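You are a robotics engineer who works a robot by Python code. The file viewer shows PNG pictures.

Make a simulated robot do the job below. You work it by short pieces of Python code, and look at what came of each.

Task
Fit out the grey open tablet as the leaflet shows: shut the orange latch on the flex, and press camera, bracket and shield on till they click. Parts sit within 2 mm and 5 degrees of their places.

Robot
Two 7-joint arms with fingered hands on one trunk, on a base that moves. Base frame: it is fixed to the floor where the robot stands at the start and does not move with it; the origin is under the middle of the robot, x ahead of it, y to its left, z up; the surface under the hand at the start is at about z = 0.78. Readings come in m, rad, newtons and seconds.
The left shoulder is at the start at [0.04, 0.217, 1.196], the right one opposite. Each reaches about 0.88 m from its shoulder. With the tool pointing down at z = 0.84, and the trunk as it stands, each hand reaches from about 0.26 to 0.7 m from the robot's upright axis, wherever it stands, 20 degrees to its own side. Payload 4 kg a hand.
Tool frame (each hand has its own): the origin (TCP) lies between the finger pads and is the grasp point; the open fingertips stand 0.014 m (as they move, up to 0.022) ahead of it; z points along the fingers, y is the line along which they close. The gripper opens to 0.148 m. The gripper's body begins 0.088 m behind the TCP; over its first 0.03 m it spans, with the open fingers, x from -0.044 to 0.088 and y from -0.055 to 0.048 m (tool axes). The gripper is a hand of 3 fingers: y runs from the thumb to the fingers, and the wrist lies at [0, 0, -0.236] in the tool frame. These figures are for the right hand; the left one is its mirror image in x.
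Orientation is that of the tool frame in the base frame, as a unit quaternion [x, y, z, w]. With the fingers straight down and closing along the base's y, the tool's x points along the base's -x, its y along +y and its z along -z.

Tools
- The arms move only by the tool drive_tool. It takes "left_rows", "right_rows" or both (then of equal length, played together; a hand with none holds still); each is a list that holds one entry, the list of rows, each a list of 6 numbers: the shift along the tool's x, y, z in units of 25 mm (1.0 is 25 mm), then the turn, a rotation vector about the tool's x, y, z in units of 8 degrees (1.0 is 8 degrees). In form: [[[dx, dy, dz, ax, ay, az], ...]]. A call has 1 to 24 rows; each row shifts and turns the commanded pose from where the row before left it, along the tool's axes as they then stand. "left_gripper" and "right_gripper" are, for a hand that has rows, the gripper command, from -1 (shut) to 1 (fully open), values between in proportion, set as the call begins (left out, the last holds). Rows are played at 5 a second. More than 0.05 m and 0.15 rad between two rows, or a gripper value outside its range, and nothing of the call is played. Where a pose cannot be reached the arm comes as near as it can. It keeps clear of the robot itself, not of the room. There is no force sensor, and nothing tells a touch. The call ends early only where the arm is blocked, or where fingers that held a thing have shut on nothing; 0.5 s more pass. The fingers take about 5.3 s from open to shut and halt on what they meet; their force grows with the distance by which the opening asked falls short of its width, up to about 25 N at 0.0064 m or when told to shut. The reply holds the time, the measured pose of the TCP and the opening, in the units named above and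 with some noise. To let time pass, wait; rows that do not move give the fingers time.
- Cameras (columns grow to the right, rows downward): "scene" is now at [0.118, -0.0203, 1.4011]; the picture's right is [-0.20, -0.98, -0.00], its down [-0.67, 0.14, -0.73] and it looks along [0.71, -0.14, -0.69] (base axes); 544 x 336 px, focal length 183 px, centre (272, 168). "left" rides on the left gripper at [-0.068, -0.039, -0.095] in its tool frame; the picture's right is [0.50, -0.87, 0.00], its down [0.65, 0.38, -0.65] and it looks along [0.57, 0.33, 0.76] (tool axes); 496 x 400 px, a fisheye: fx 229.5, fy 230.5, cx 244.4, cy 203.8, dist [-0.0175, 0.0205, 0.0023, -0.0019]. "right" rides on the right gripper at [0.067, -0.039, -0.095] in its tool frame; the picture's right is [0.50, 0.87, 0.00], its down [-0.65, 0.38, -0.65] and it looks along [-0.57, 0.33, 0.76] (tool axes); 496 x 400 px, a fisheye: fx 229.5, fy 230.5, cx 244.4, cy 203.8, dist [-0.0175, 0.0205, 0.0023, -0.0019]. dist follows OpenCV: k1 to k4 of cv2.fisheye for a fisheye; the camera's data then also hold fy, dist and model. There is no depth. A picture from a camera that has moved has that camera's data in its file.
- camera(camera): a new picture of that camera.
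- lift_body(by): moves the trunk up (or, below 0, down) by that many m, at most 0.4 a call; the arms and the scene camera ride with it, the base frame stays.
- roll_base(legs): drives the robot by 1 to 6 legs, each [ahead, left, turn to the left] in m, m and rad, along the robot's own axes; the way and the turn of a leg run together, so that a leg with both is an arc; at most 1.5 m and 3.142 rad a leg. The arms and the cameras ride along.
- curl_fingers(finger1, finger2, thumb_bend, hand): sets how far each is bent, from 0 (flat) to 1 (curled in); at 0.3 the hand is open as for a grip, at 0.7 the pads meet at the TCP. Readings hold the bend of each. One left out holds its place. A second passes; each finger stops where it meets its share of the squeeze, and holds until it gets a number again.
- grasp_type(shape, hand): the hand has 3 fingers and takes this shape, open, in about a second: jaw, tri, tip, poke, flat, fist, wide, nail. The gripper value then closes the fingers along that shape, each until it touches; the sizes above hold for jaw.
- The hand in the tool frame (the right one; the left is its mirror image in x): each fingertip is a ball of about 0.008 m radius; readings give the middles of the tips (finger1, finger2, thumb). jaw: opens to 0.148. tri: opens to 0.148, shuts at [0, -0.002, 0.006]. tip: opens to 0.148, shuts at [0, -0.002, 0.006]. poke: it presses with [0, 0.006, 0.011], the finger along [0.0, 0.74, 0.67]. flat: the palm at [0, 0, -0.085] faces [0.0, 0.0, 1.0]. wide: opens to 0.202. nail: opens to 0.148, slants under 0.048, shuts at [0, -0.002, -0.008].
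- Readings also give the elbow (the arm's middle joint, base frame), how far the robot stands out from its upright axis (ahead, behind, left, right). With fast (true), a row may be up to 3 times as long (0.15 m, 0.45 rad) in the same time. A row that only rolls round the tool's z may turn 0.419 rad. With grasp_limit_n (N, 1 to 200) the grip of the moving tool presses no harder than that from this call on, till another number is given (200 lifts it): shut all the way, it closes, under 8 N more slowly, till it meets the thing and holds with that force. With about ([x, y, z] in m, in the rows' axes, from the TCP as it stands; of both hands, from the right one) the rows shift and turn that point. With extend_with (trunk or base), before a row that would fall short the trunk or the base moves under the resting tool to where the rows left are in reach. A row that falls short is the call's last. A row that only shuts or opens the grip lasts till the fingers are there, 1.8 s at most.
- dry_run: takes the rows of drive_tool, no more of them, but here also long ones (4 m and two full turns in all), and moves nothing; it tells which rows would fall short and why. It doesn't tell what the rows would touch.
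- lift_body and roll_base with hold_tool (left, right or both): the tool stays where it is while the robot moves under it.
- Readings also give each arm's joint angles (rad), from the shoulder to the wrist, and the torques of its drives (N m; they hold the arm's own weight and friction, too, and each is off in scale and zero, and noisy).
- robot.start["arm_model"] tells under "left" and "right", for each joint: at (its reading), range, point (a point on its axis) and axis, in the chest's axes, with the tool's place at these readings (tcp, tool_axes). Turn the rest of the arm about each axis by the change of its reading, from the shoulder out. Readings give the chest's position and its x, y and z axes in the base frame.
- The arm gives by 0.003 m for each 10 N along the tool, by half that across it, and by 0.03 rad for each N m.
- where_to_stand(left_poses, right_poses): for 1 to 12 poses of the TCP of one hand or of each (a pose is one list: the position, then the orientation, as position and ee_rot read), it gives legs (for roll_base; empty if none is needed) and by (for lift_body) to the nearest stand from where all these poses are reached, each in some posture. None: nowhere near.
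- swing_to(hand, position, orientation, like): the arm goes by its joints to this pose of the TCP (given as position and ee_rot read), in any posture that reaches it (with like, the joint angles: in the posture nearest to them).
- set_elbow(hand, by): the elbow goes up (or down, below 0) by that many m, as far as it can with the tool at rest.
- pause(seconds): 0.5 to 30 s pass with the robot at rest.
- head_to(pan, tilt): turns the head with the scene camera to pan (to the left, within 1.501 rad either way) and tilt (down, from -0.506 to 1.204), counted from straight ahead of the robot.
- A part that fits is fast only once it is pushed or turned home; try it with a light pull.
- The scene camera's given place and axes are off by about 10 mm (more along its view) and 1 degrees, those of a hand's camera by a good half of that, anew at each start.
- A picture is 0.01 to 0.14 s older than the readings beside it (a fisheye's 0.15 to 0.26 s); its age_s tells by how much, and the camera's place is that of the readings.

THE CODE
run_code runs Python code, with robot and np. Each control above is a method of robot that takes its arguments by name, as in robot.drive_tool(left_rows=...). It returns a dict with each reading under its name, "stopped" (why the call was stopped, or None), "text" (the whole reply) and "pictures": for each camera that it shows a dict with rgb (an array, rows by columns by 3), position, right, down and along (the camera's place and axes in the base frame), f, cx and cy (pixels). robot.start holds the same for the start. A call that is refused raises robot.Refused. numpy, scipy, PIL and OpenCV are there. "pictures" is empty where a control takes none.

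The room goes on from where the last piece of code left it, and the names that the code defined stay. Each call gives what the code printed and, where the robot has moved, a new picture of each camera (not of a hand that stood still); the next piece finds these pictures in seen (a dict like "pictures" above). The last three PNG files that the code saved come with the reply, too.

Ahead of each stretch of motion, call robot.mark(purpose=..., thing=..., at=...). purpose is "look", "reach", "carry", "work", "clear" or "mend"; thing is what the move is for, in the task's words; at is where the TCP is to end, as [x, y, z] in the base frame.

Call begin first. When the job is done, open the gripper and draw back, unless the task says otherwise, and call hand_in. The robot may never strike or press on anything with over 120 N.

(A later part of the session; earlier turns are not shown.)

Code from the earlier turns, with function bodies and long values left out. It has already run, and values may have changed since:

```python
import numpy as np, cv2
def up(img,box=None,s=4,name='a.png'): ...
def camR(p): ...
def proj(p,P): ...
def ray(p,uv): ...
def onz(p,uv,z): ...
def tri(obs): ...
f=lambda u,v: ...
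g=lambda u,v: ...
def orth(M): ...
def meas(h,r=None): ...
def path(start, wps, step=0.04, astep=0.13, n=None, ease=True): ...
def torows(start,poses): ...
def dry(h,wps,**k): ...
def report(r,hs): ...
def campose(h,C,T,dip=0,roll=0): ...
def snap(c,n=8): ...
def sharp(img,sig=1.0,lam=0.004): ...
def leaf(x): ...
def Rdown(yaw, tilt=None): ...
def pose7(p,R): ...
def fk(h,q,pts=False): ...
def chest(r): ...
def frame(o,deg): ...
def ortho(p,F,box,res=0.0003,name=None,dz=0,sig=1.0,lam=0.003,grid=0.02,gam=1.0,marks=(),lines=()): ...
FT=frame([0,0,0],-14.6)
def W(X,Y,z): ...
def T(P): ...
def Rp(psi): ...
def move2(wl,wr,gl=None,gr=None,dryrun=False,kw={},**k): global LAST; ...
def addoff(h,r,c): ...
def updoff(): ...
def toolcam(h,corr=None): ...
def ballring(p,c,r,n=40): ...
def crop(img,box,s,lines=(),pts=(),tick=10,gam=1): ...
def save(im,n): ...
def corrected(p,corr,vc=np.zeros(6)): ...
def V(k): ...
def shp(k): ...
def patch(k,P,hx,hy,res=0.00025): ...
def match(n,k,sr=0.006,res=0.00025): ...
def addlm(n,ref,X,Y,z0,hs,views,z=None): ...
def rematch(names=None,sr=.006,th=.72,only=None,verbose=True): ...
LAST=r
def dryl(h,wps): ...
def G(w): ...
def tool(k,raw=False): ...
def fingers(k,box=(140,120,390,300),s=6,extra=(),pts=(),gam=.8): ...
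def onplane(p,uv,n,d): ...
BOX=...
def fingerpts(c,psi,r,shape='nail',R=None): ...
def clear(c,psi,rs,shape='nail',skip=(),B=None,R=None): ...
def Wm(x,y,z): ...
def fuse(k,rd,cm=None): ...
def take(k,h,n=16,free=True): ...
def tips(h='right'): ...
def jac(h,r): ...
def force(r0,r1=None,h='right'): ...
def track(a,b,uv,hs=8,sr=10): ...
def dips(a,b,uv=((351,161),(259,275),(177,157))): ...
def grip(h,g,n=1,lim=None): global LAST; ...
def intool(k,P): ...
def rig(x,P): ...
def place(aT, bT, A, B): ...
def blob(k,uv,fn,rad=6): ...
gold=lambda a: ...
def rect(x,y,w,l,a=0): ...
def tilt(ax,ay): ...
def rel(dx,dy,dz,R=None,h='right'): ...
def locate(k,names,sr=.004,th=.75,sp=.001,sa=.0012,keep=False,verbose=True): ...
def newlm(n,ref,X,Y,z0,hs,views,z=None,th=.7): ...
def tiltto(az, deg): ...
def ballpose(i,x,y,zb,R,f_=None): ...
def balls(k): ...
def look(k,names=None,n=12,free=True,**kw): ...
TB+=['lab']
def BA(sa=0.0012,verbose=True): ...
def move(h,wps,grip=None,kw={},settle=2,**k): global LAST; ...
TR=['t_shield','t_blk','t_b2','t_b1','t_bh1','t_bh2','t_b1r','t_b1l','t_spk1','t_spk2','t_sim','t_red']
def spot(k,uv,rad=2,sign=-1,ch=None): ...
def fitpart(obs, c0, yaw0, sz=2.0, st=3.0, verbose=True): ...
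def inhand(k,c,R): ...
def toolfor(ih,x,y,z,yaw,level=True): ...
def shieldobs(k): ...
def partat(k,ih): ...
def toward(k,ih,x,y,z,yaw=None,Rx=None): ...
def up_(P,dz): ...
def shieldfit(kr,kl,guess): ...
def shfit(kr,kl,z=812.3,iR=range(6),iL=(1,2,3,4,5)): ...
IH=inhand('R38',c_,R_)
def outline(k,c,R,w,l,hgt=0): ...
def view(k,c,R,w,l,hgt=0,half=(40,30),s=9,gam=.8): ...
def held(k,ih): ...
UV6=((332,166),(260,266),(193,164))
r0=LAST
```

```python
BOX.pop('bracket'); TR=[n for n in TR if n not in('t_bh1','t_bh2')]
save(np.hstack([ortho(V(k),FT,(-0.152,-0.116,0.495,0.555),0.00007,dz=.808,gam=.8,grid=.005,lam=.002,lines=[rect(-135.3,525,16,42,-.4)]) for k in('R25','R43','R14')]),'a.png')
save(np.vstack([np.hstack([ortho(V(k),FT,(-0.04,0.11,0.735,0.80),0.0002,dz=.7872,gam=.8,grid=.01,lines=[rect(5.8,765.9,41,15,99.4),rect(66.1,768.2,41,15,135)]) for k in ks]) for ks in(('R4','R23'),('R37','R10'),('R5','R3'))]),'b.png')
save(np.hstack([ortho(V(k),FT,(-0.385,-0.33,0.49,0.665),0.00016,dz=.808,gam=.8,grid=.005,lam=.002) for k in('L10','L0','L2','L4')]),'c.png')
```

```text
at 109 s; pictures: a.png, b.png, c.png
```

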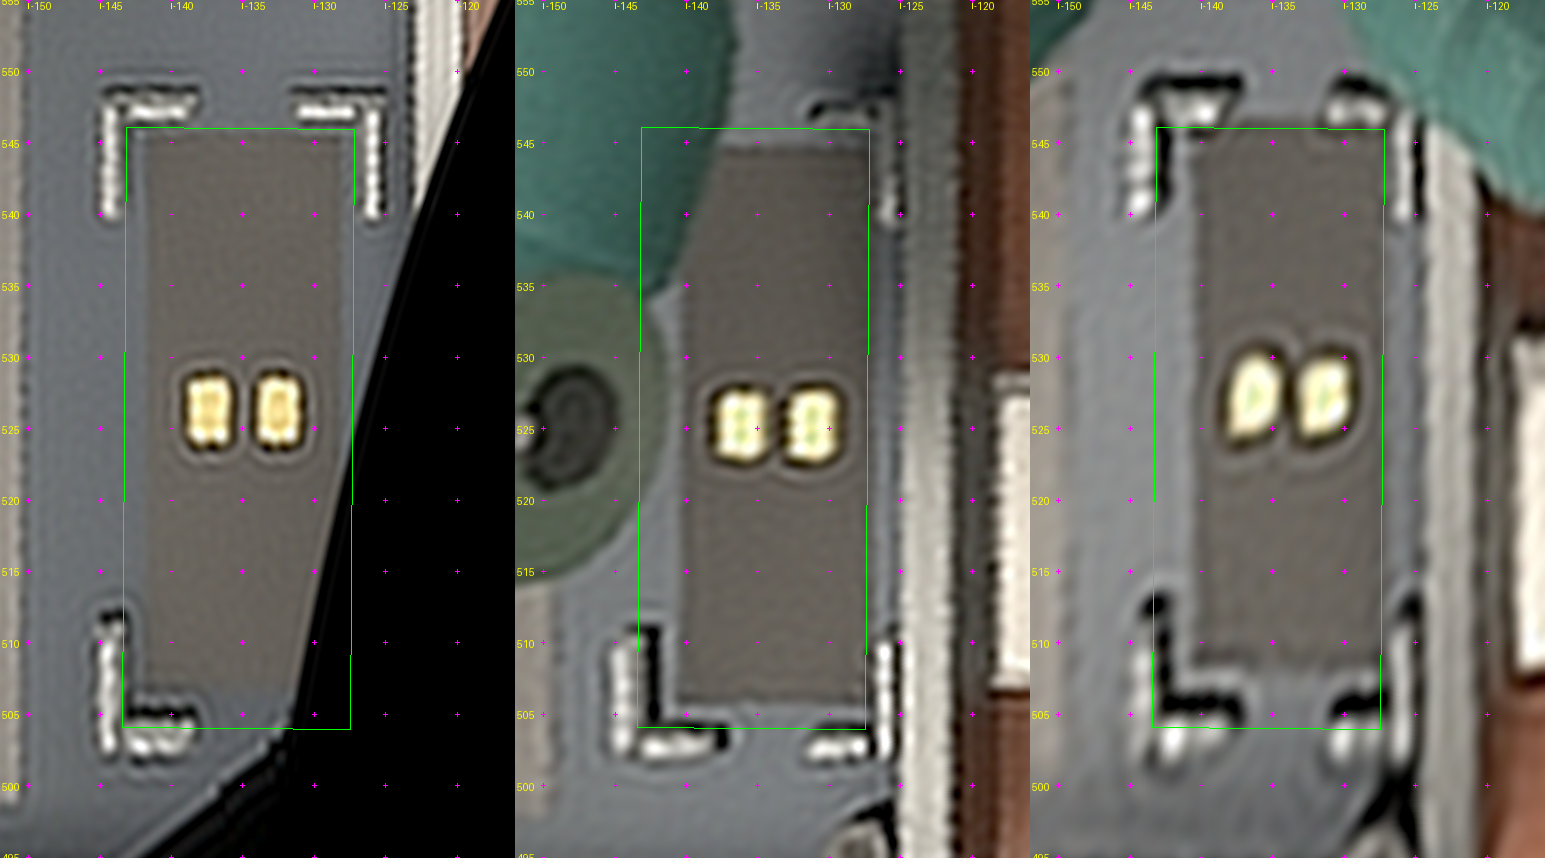

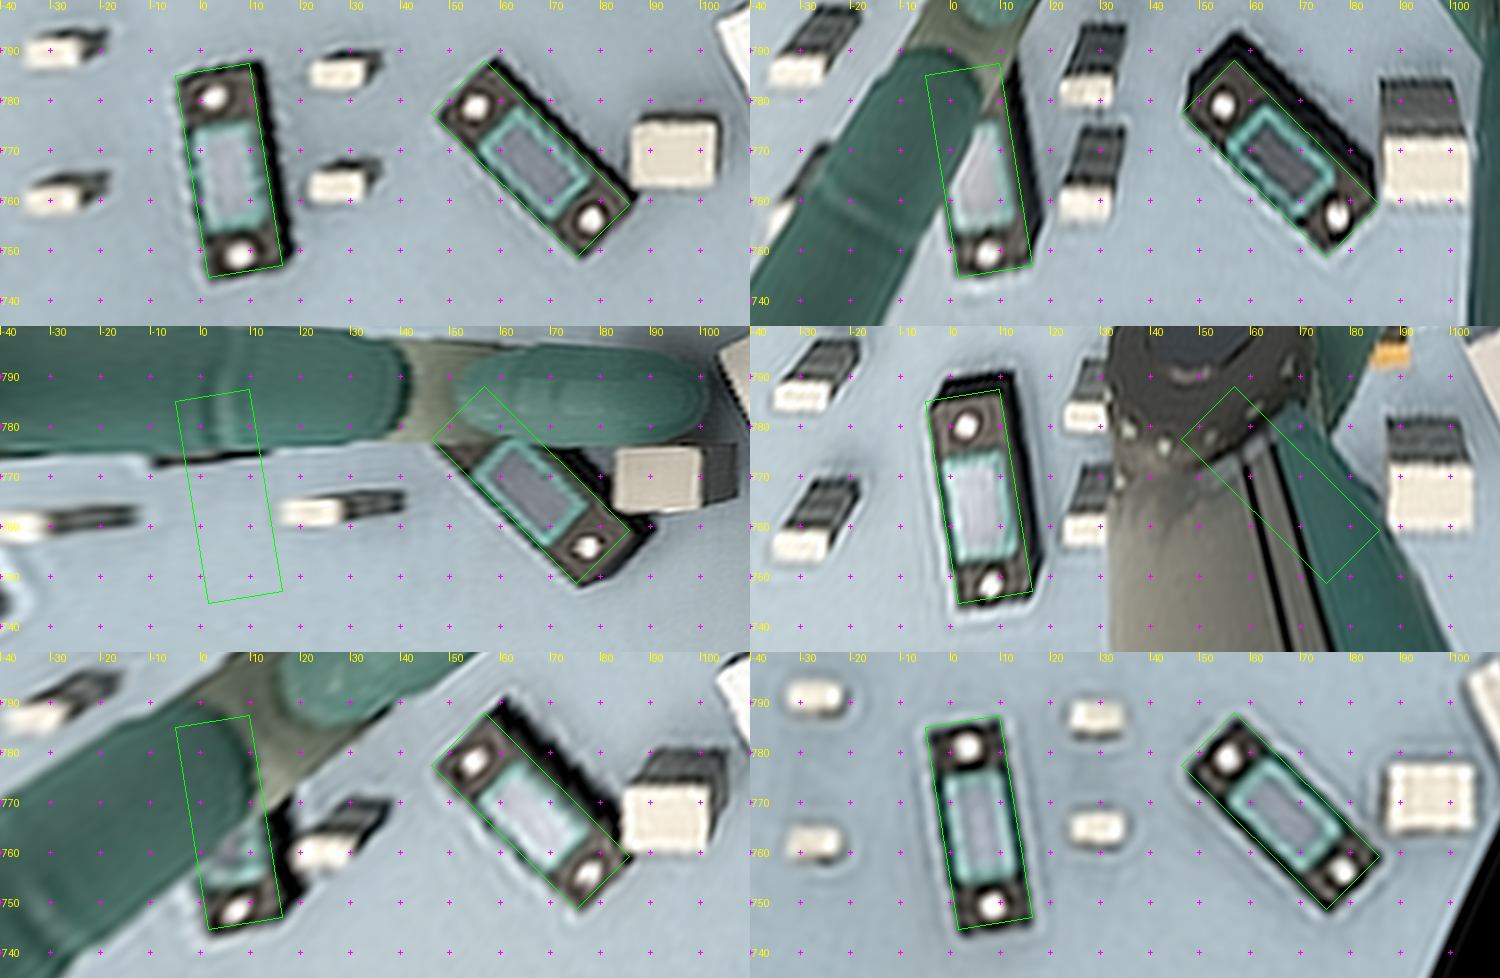

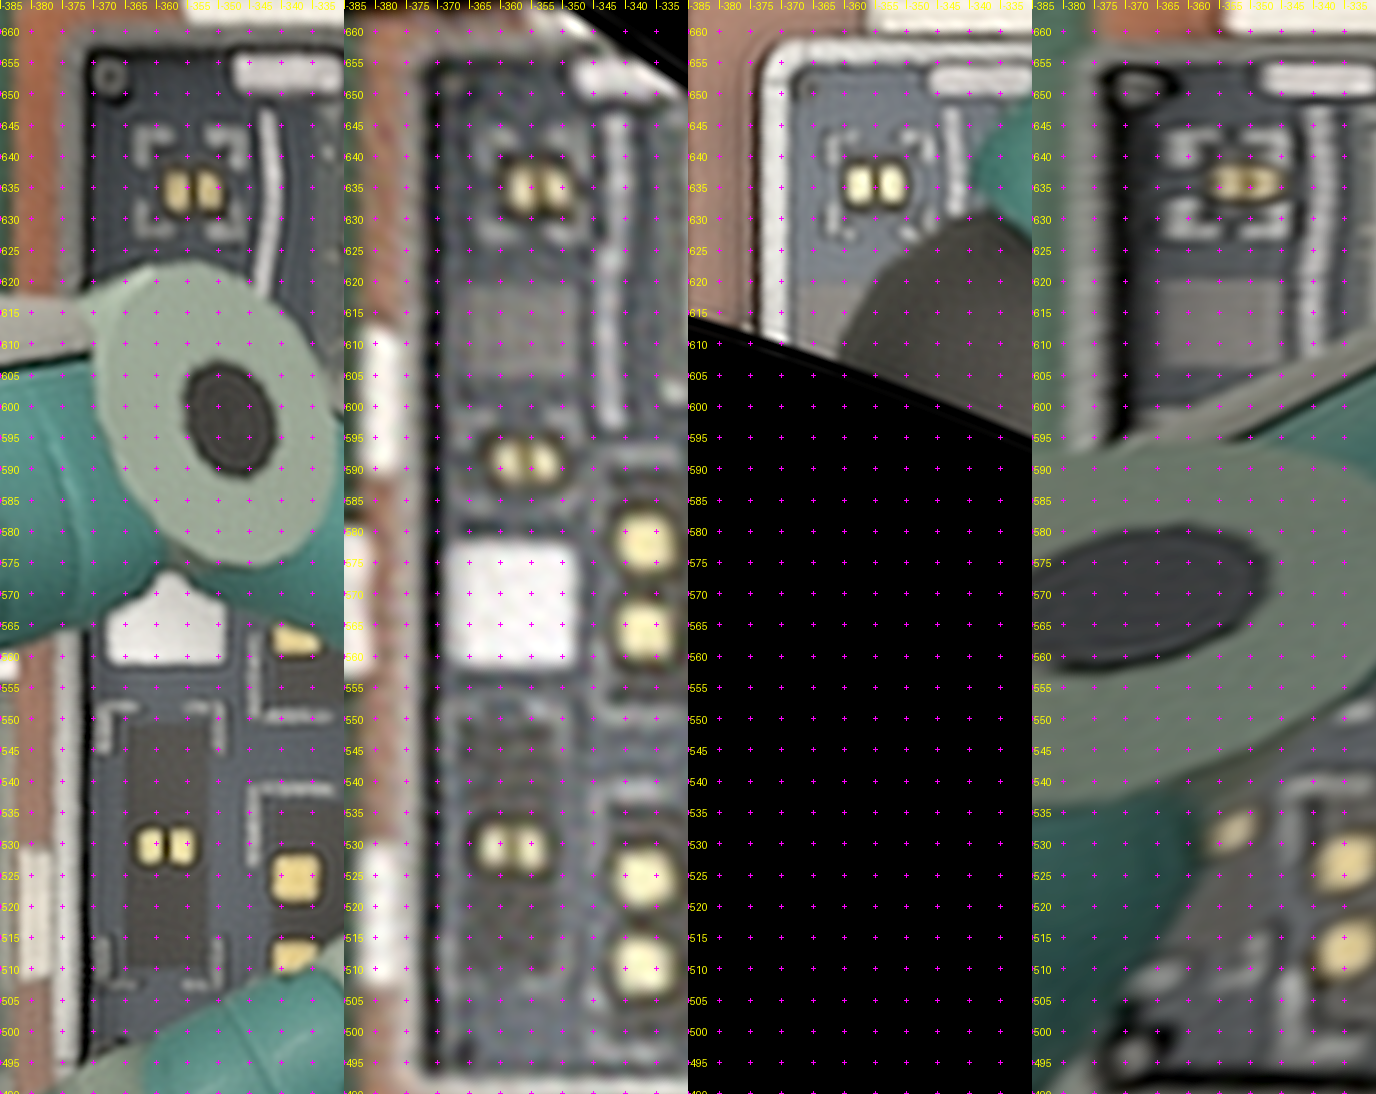

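```python
BOX['spk1']=(5.7,765.6,16,42,9.4,787.4); BOX['spk2']=(66.2,767.9,16,42,45.5,787.4); BOX['b5']=(95.3,770,16.5,13,0,791); BOX['b6']=(28.7,786.3,10.5,5.5,0,791); BOX['b7']=(28.7,764.3,10.5,5.5,0,791)
def search(name,psis,alongs,lats,r,z,rs2,shape='nail',n=6):
    x,y,w,l,a,_=BOX[name]; e=np.array([-np.sin(np.radians(a)),np.cos(np.radians(a))]); f_=np.array([e[1],-e[0]]); out=[]
    for psi in psis:
        for s in alongs:
            for t_ in lats:
                c=np.r_[np.array([x,y])+e*s+f_*t_,z]; a1=clear(c,psi,[r],shape)[0]; a2=clear(c,psi,rs2,shape,skip=[name])[0]
                out.append((min(a1[1],a2[1]),psi,s,t_,np.round(c[:2],1),a1,a2))
    out.sort(key=lambda t:-t[0])
    for o_ in out[:n]: print(o_)
print('spk2 end135'); search('spk2',[132,135,139,143],[8,10,12,14],[-1,0,1],20.5,784.5,[18,16])
print('spk2 end315'); search('spk2',[72,75,79,83],[-6,-8,-10,-12],[-1,0,1],21,784.5,[18,16])
print('spk1 B'); search('spk1',range(20,141,5),range(-16,17,2),[-4,-2,0,2],21,784.5,[18,16],n=8)
print('spk1 A'); search('spk1',[9,14,69,74,64],range(-8,9,1),[-6,-5,-4,4,5,6],23,784.5,[20],n=8)
print('tip'); search('spk1',range(20,141,5),range(-16,17,2),[-4,-2,0,2],21,798.5,[18,16],'tip',n=8)
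```

```text
spk2 end135
(1.0, 132, 14, 1, array([ 56.9, 778.4]), ('b5', 1.0), ('b5', 1.4))
(1.0, 135, 14, 1, array([ 56.9, 778.4]), ('b6', 1.0), ('b6', 1.2))
(0.7, 132, 14, 0, array([ 56.2, 777.7]), ('b5', 0.7), ('b5', 1.1))
(0.7, 135, 12, 1, array([ 58.3, 777. ]), ('b5', 0.7), ('b5', 1.0))
(0.3, 132, 14, -1, array([ 55.5, 777. ]), ('b5', 0.3), ('b6', 0.5))
(0.3, 135, 12, 0, array([ 57.6, 776.3]), ('b5', 0.3), ('b6', 0.5))
spk2 end315
(2.9, 83, -10, 1, array([ 74. , 761.6]), ('spk2', 2.9), ('b5', 3.2))
(2.6, 79, -10, 0, array([ 73.3, 760.9]), ('spk2', 2.8), ('b5', 2.6))
(2.1, 79, -10, 1, array([ 74. , 761.6]), ('b5', 2.8), ('b5', 2.1))
(2.1, 83, -10, 0, array([ 73.3, 760.9]), ('spk2', 2.1), ('b5', 3.8))
(2.1, 83, -12, 0, array([ 74.8, 759.5]), ('spk2', 2.1), ('b5', 2.2))
(1.9, 75, -10, -1, array([ 72.6, 760.2]), ('b5', 1.9), ('b5', 1.9))
spk1 B
(0.3, 115, 12, -2, array([  1.8, 777.1]), ('b7', 0.3), ('b7', 0.5))
(0.3, 130, -16, -4, array([  4.4, 749.2]), ('b7', 0.3), ('b7', 0.8))
(0.2, 120, 10, -2, array([  2.1, 775.1]), ('b7', 0.2), ('b7', 0.4))
(0.0, 115, 12, 0, array([  3.7, 777.4]), ('b6', 0.1), ('b6', 0.0))
(0.0, 120, 10, -4, array([  0.1, 774.8]), ('b7', 0.0), ('b7', 0.3))
(-0.1, 115, 12, -4, array([ -0.2, 776.8]), ('b9', -0.1), ('b7', 0.3))
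(-0.2, 125, 8, -2, array([  2.4, 773.2]), ('spk1', -0.2), ('b7', 0.2))
(-0.3, 110, 14, 0, array([  3.4, 779.4]), ('b9', -0.3), ('b6', -0.2))
spk1 A
(-1.6, 64, 7, 4, array([  8.5, 773.2]), ('b6', -1.0), ('b7', -1.6))
(-1.8, 64, 6, 4, array([  8.7, 772.2]), ('b6', -1.8), ('b6', -1.8))
(-1.9, 74, -5, 4, array([ 10.5, 761.3]), ('b6', -1.9), ('b6', -1.3))
(-2.0, 74, -4, 4, array([ 10.3, 762.3]), ('b9', -2.0), ('b9', -1.3))
(-2.1, 74, -6, 4, array([ 10.6, 760.3]), ('b6', -2.1), ('b6', -1.5))
(-2.2, 74, -7, 4, array([ 10.8, 759.3]), ('b6', -2.2), ('b6', -1.6))
(-2.2, 64, 7, 5, array([  9.5, 773.3]), ('b6', -1.5), ('b7', -2.2))
(-2.2, 64, 8, 4, array([  8.3, 774.1]), ('b7', -1.0), ('b7', -2.2))
tip
(0.5, 115, 12, -4, array([ -0.2, 776.8]), ('b7', 0.5), ('b7', 1.9))
(0.4, 110, 14, -2, array([  1.4, 779.1]), ('b6', 0.4), ('b6', 0.8))
(0.4, 115, 12, -2, array([  1.8, 777.1]), ('b6', 0.4), ('b6', 1.0))
(0.4, 130, -16, -4, array([  4.4, 749.2]), ('spk1', 0.4), ('b7', 1.5))
(0.2, 120, 10, -4, array([  0.1, 774.8]), ('b7', 0.2), ('b7', 1.4))
(0.2, 120, 10, -2, array([  2.1, 775.1]), ('b7', 0.2), ('b7', 0.9))
(0.1, 60, -8, 2, array([  9., 758.]), ('b6', 0.1), ('b7', 0.2))
(0.1, 105, 16, -2, array([  1.1, 781.1]), ('b9', 0.1), ('b6', 0.8))
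at 109 s; pictures: none, as the robot has not moved
```

```python
robot.mark(purpose="reach",thing="speaker",at=Wm(73.5,761,784.5).tolist())
wps=[rel(8,6,12),(Wm(60,748,825),Rp(74)),(Wm(73.3,761,808),Rp(78)),(Wm(73.3,761,794.5),Rp(78))]
r=move('right',wps,grip=G(.0265),step=.028,settle=3); tips()
look('R44',TR,sp=.0015); save(fingers('R44',(120,90,400,300),5),'a.png')
```

```text
t 112.1 stopped None
right [ 0.7181 -0.2633  0.7942] err mm [ 0.2 -0.5 -0.3] rot err deg [ 0.44 -0.27  0.2 ] open 0.0273 q [1.145, 1.44, -1.386, 1.988, -2.211, 1.632, 1.042] tq [8.77, 7.8, 6.19, 0.75, -0.14, 0.03, -0.15]
tips r [22.  21.4 22.3] z [-8.2 -8.2 -8.3] bend [0.68, 0.68, 0.56] open 0.0273
R44 cam [ 74.2 764.5 792.1] read [ 73.8 762.5 793.9] cmd [ 73.3 761.  794.5] rot [0.13 0.52 0.1 ]
R44 tool [ 75.71 763.58 793.18] vc [ 2.   1.  -0.3] [-0.1 -0.  -0.1] ['t_blk'] rms 0.02
at 112 s; pictures: scene, right, a.png
```

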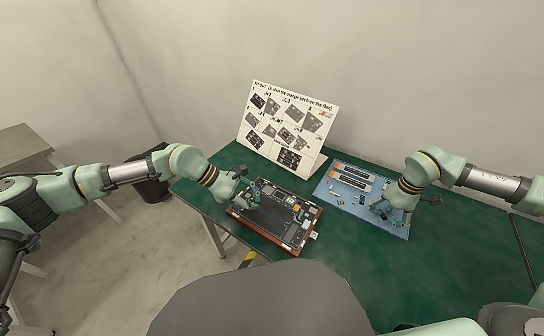

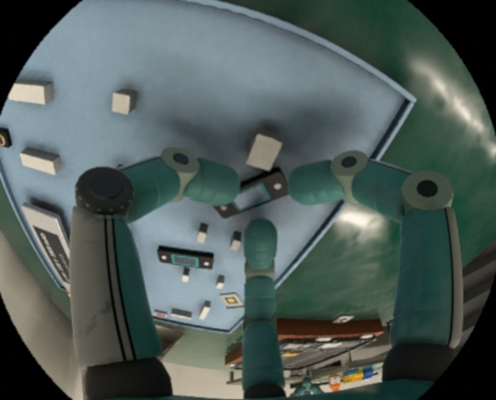

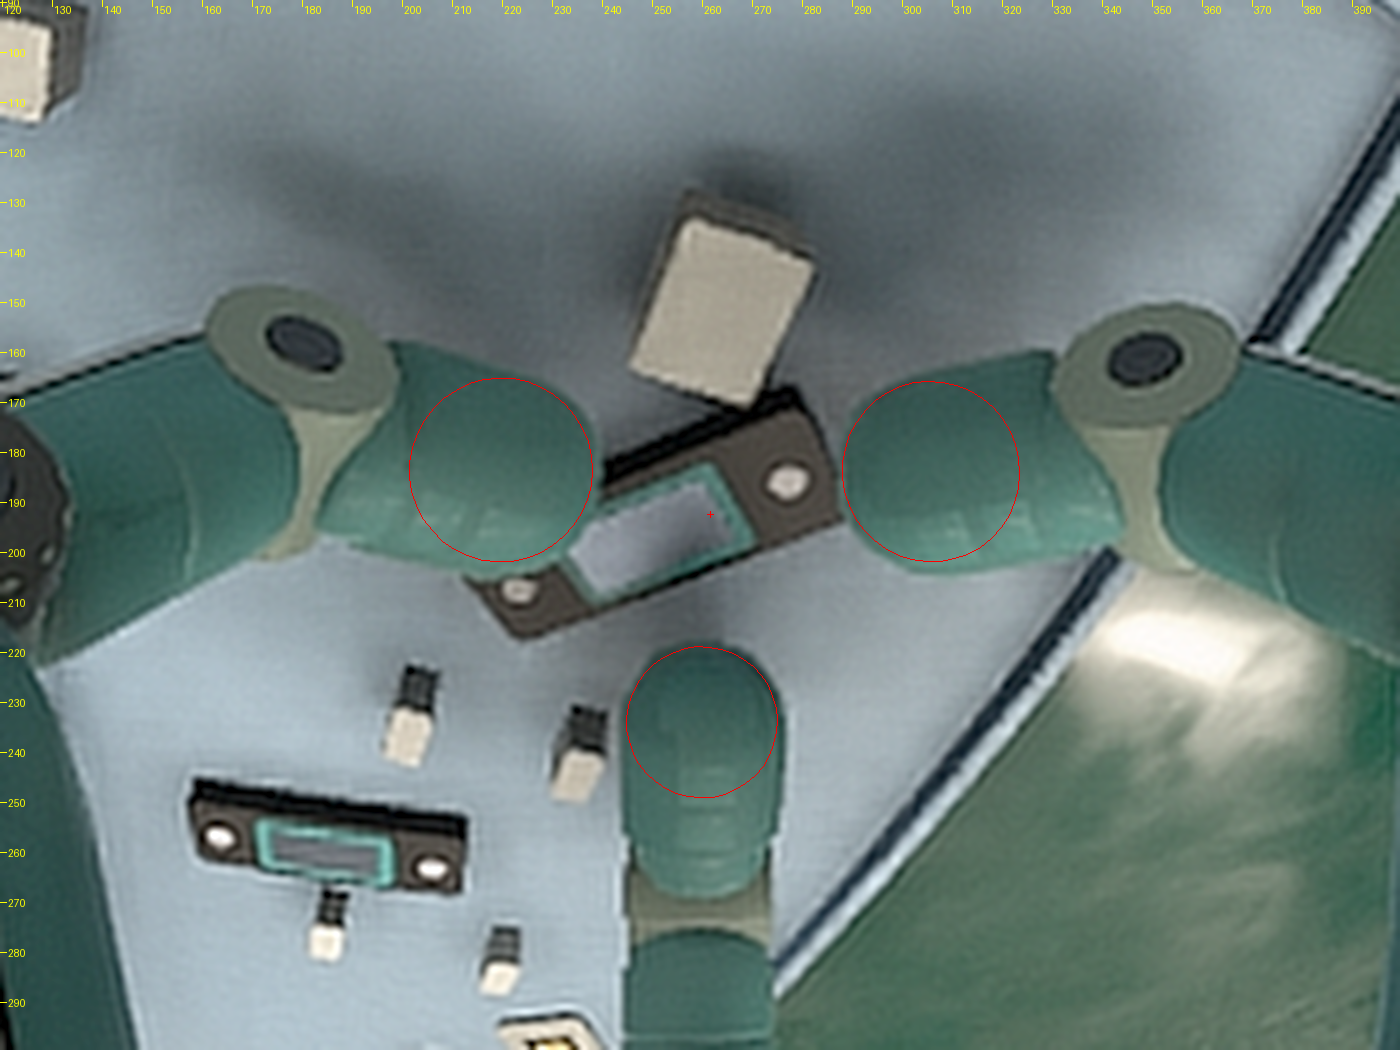

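```python
newlm('s2a','R4',55,778.8,.7872,(3.2,3.2),['R3','R5','R22','R23','R8'])
newlm('s2b','R4',78.3,756.3,.7872,(3.2,3.2),['R3','R5','R22','R23','R37','R8'])
newlm('s1a','R4',2.7,780.8,.7872,(3.5,3.5),['R3','R2','R10'])
newlm('s1b','R4',8,749,.7872,(3.5,3.5),['R3','R2','R10','R5','R23'])
newlm('t_b5','R4',94.3,769.3,.7872,(9.5,7.5),['R3','R5','R37','R8'],z=.791)
newlm('t_chip','R4',-60,745,.7905,(5,5),['R3','R2','R25','R26','R42','R22'],z=.785)
TR=['t_blk','t_b2','t_b1r','t_b1l','t_red','s2a','s2b','s1a','s1b','t_b5','t_chip']
locate('R44',TR,sp=.002,sr=.005)
save(ortho(V('R44'),FT,(-0.02,0.11,0.735,0.80),0.0001,dz=.7872,gam=.7,grid=.005,lines=[rect(5.7,765.6,42,16,99.4),rect(66.2,767.9,42,16,135.5)]),'a.png')
```

```text
s2a:  R3 0.99 [0.3 0. ] R5 0.98 [-0.2 -0.3] R22 0.97 [ 0.2 -0.2] R23 0.97 [-0.6  0.6] R8 0.31 [ 0.8 -0.2]
   [ 55.1 778.9 787.5] [array([-0.,  0.]), array([0.1, 0.2]), array([-0.1, -0.2]), array([-0.4, -0. ]), array([0.9, 0.1])]
s2b:  R3 0.98 [0.3 0.1] R5 0.97 [-0.3 -0.2] R22 0.96 [ 0.1 -0.2] R23 0.97 [-0.9  0.9] R37 0.97 [-0.5 -0.3] R8 0.50 [0.5 0.7]
   [ 78.2 756.4 787.4] [array([-0.1,  0.1]), array([0.2, 0.2]), array([-0. , -0.2]), array([-0.3,  0. ]), array([1.1, 0.2]), array([-0.4, -0.3])]
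s1a:  R3 0.96 [ 0.2 -0.1] R2 0.97 [0.2 0. ] R10 0.95 [0.4 0.1]
   [  3.5 781.1 787.9] [array([ 0.1, -0.1]), array([-0.,  0.]), array([ 0., -0.]), array([-0.2, -0. ])]
s1b:  R3 0.98 [ 0.3 -0.1] R2 0.99 [ 0.2 -0.3] R10 0.95 [ 0.1 -0.5] R5 0.90 [-0.4 -0.4] R23 0.96 [-0.4  0.7]
   [  8.2 749.1 787.5] [array([0.1, 0. ]), array([0.1, 0.2]), array([-0.1,  0.2]), array([-0.1, -0.4]), array([ 0. , -0.2]), array([0.8, 0.2])]
t_b5:  R3 0.90 [-0.2 -0.2] R5 0.95 [0.2 0.4] R37 0.93 [ 0.5 -0.5] R8 0.71 [2.6 0.6]
   [ 95.9 771.1 791.1] [array([ 0.4, -0.6]), array([-0.4, -0.5]), array([ 0.6, -0.2]), array([-1. , -0.2]), array([-2.7, -0.9])]
t_chip:  R3 0.88 [-0.4 -0.5] R2 0.91 [-0.3 -0.3] R25 0.79 [-1.   0.1] R26 0.76 [-0.9  0.4] R42 0.83 [-0.9  0.1] R22 0.91 [-0.5 -0.3]
   [-66.6 741.5 784.9] [array([-0.1,  0.3]), array([-0.1,  0.2]), array([-0. ,  0.2]), array([-0.2, -0.6]), array([ 0. , -0.7]), array([-0.1, -0.3]), array([-0.2, -0. ])]
R44 tool [ 75.53 764.02 792.42] vc [ 1.8  1.3 -1.1] [-0.2 -0.2 -1.2] ['t_blk', 't_red', 's2a', 's2b', 't_b5', 't_chip'] rms 0.26
at 112 s; pictures: a.png
```

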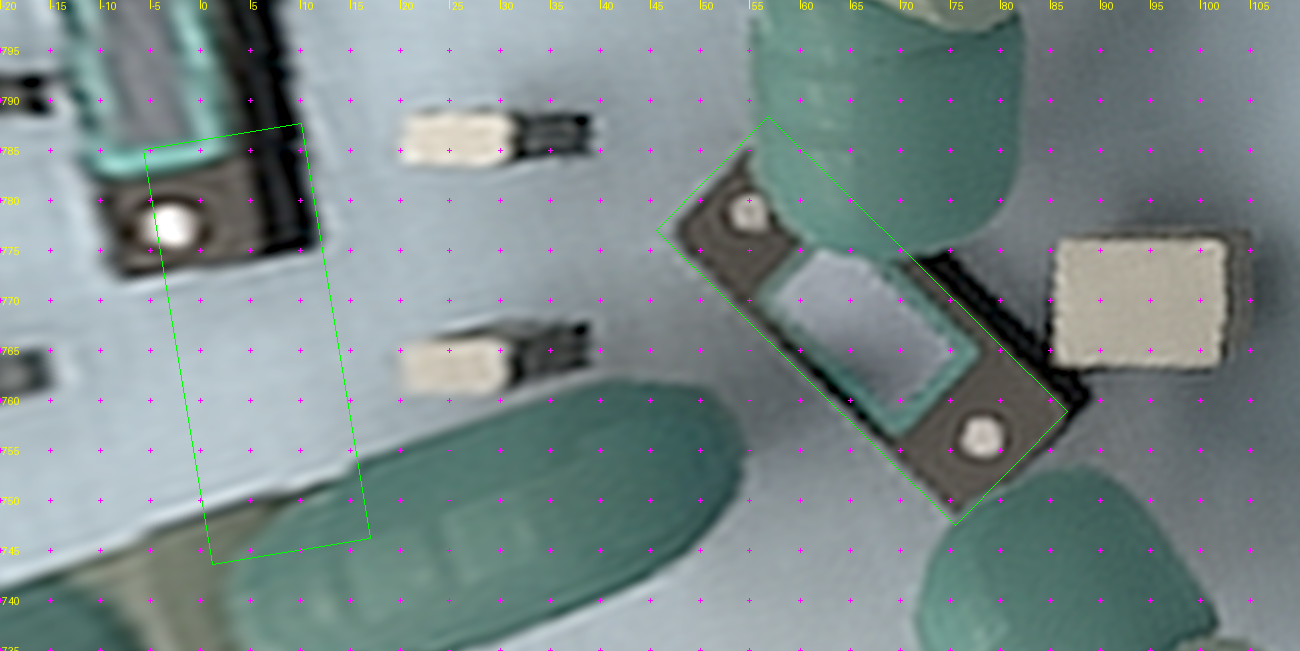

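```python
ks=['R23','R24','R25','R33','R35','R36','R38','R39','R43','R44','L11','L19']
ims=[ortho(V(k),FT,(-0.10,0.06,0.72,0.84),0.0004,dz=.787,gam=.8,grid=.02,lines=[rect(5.7,765.6,42,16,99.4)]) for k in ks]
save(np.vstack([np.hstack(ims[i:i+4]) for i in(0,4,8)]),'a.png')
ortho(V('R44'),FT,(-0.18,0.16,0.71,0.97),0.00025,'b.png',dz=0.787,grid=.02,lines=[rect(*BOX[n][:5]) for n in('sim','red','cam','spk1')]);
```

```text
at 112 s; pictures: a.png, b.png
```

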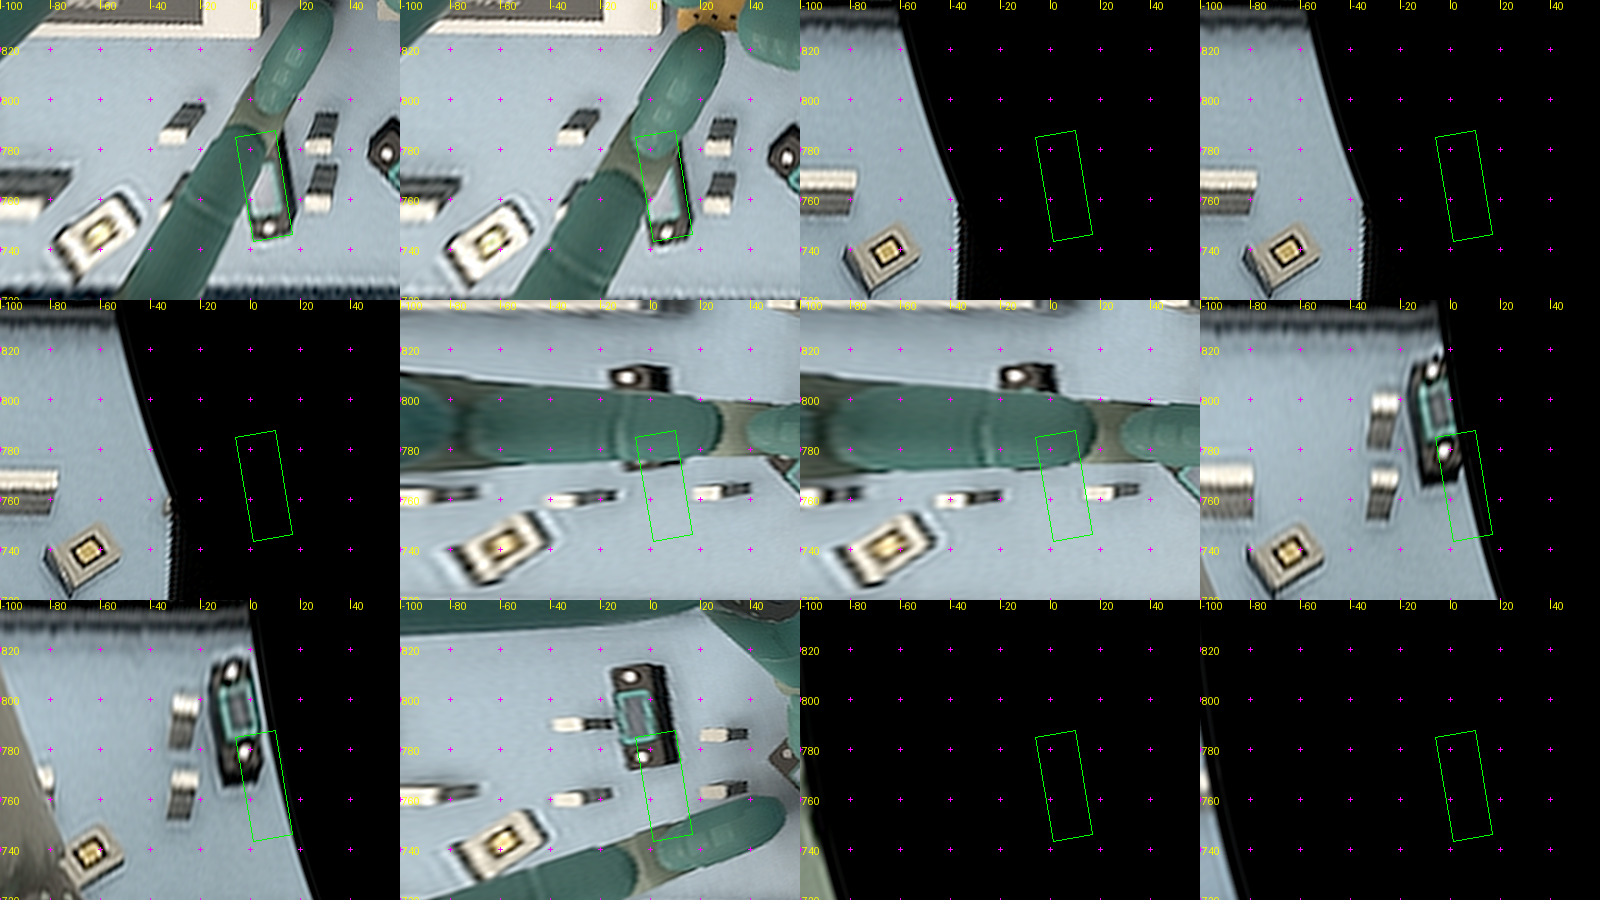

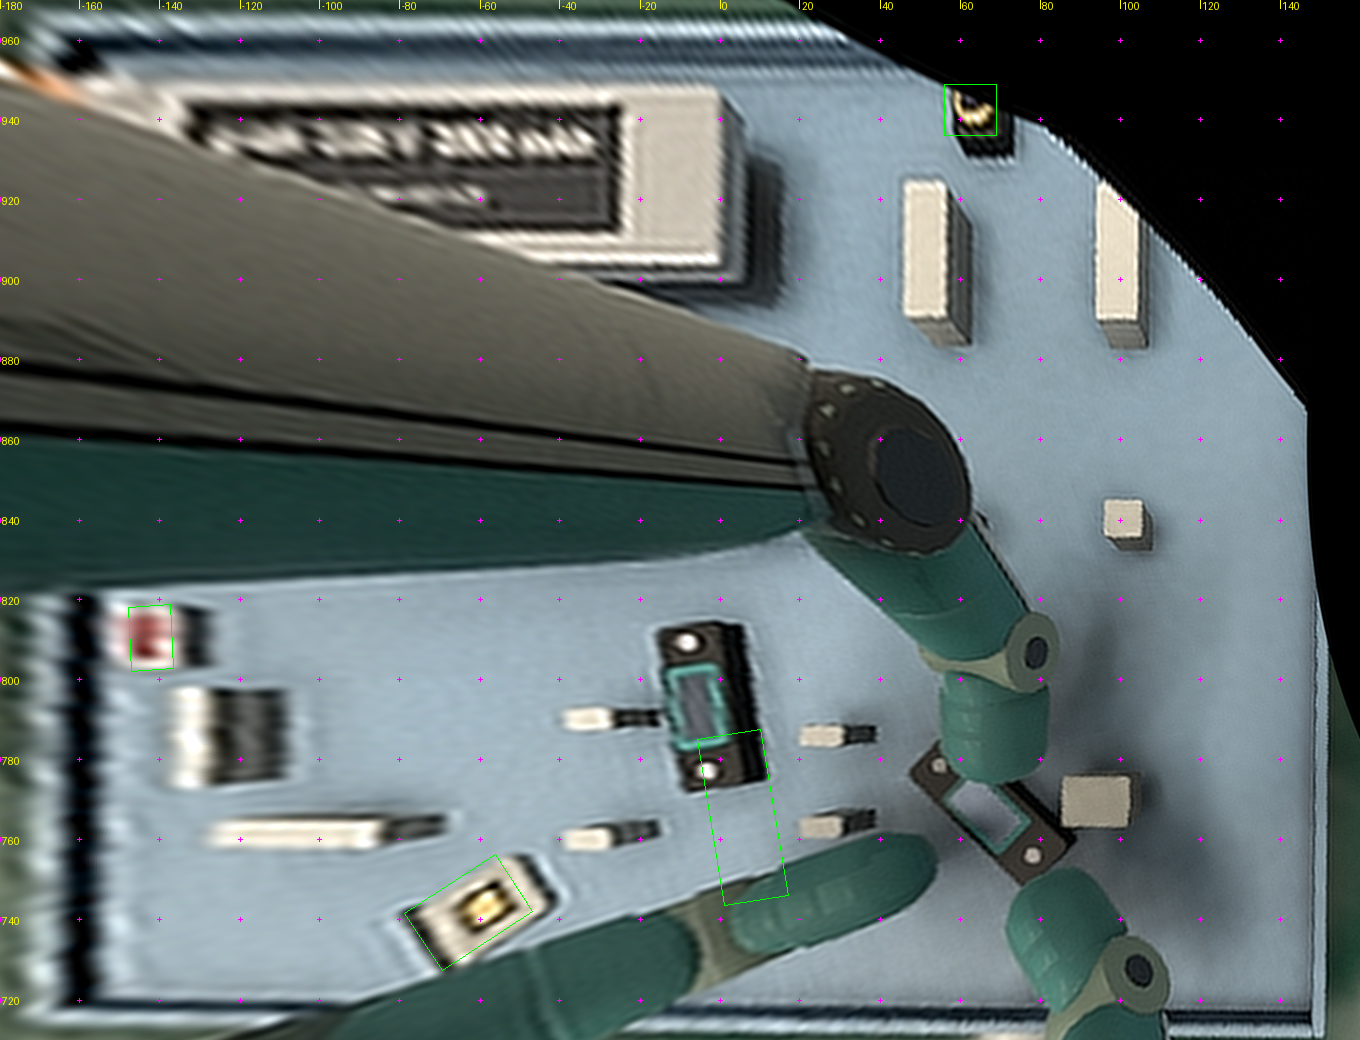

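```python
TR=[n for n in TR if n not in('s1a','s1b')]; BOX['spk1']=(-5,793.5,15.5,41.5,9.4,787.4)
r=move('right',[(Wm(72.2,759,791),Rp(78)),(Wm(72.2,759,786),Rp(78))],n=4); look('R45',TR,sp=.002); UV7=((348,162),(259,273),(180,158)); dips('R44','R45',UV7)
save(fingers('R45'),'a.png')
```

```text
t 113.4 stopped None
right [ 0.7155 -0.2612  0.7855] err mm [-0.8 -0.  -0.5] rot err deg [ 0.38 -0.17  0.04] open 0.0273 q [1.126, 1.433, -1.391, 1.997, -2.218, 1.609, 1.07] tq [8.9, 8.2, 6.16, 0.67, -0.02, -0.03, -0.18]
R45 cam [ 72.6 759.3 786.4] read [ 72.4 759.4 785.2] cmd [ 72.2 759.  786. ] rot [0.17 0.37 0.05]
R45 tool [ 73.07 759.45 784.76] vc [ 0.7  0.2 -1.2] [ 0.2 -0.  -0.5] ['t_blk', 's2a', 's2b', 't_chip'] rms 0.08
f1,f2,thumb px [array([-0.02, -0.02,  1.  ]), array([-0.,  0.,  1.]), array([-0.06,  0.09,  0.98])]
at 113 s; pictures: scene, right, a.png
```

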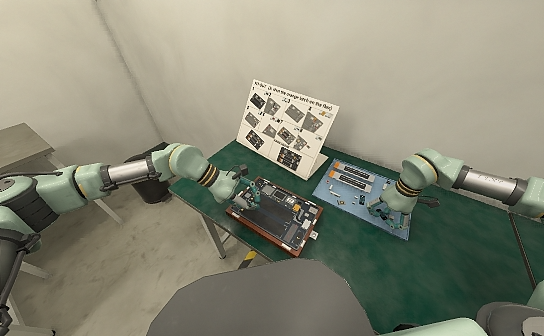

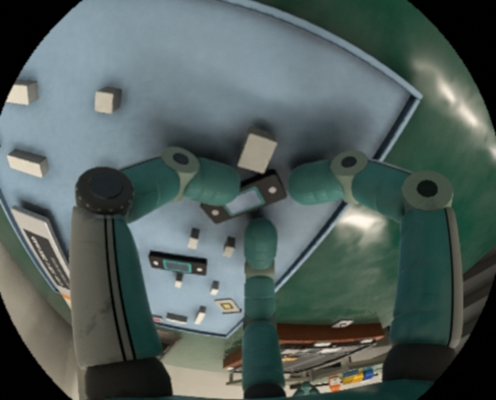

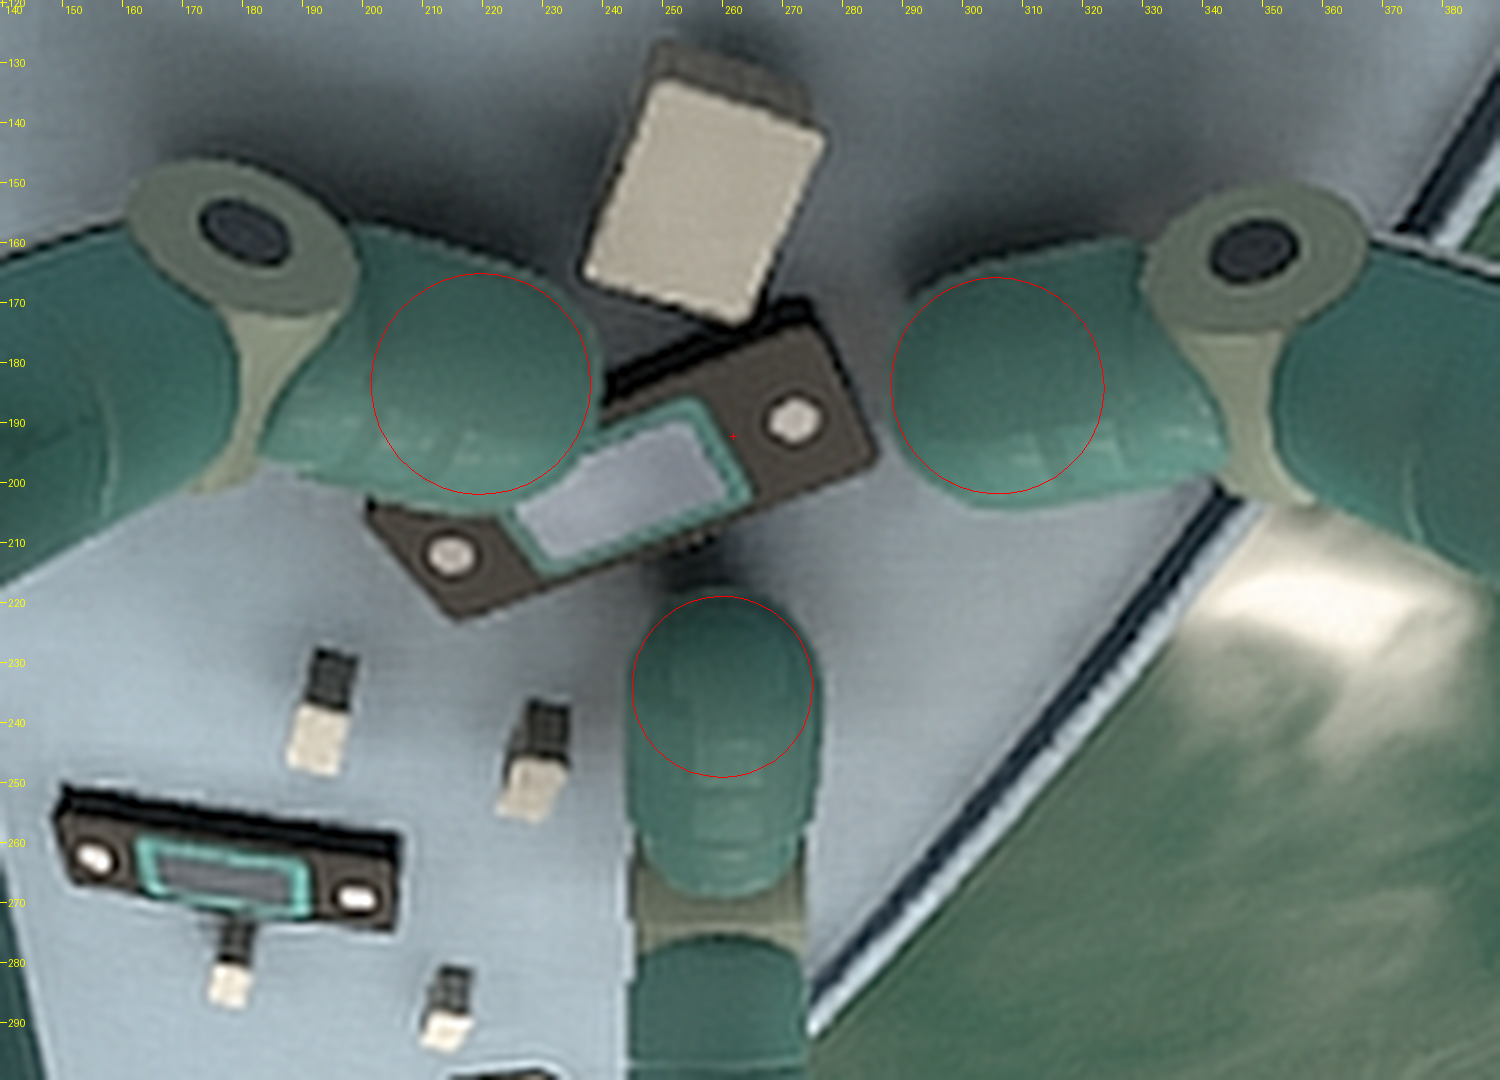

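```python
r=move('right',[rel(.3,.8,-.3)],n=1,settle=5,grip=-1,kw=dict(grasp_limit_n=5)); tips()
if LAST['right_opening']>0.019: r=grip('right',-1,1,5)
robot.mark(purpose="carry",thing="speaker",at=Wm(-135,515,811).tolist())
r=move('right',[rel(0,0,20)],n=4); tips()
TR=[n for n in TR if n not in('s2a','s2b')]
look('R46',TR); save(fingers('R46',(190,150,320,250),11),'a.png')
```

```text
t 115.4 stopped None
right [ 0.7165 -0.2614  0.7861] err mm [-0.5  0.3  0.4] rot err deg [ 0.38 -0.17  0.04] open 0.0168 q [1.126, 1.431, -1.391, 1.991, -2.217, 1.607, 1.066] tq [8.78, 7.81, 5.79, 0.46, -0.07, 0.03, -0.17]
tips r [14.8 16.1 16.6] z [-9.4 -7.4 -7.9] bend [0.72, 0.71, 0.59] open 0.0168
t 116.7 stopped None
right [ 0.7174 -0.2605  0.804 ] err mm [ 0.4  1.2 -1.7] rot err deg [ 0.38 -0.17  0.04] open 0.0164 q [1.161, 1.442, -1.368, 2.005, -2.215, 1.674, 1.037] tq [9.65, 6.78, 6.13, 0.51, -0.08, 0.1, -0.17]
tips r [14.8 15.5 16.6] z [-9.4 -7.8 -7.9] bend [0.72, 0.71, 0.58] open 0.0164
R46 cam [ 71.8 760.6 804.3] read [ 71.3 761.1 803.7] cmd [ 72.5 759.8 805.7] rot [0.1  0.41 0.05]
R46 tool [ 72.91 760.99 803.02] vc [ 0.9  0.5 -1.6] [-1.1 -0.8 -0.7] ['t_blk', 't_b2', 't_red', 't_b5', 't_chip'] rms 0.2
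at 117 s; pictures: scene, right, a.png
```

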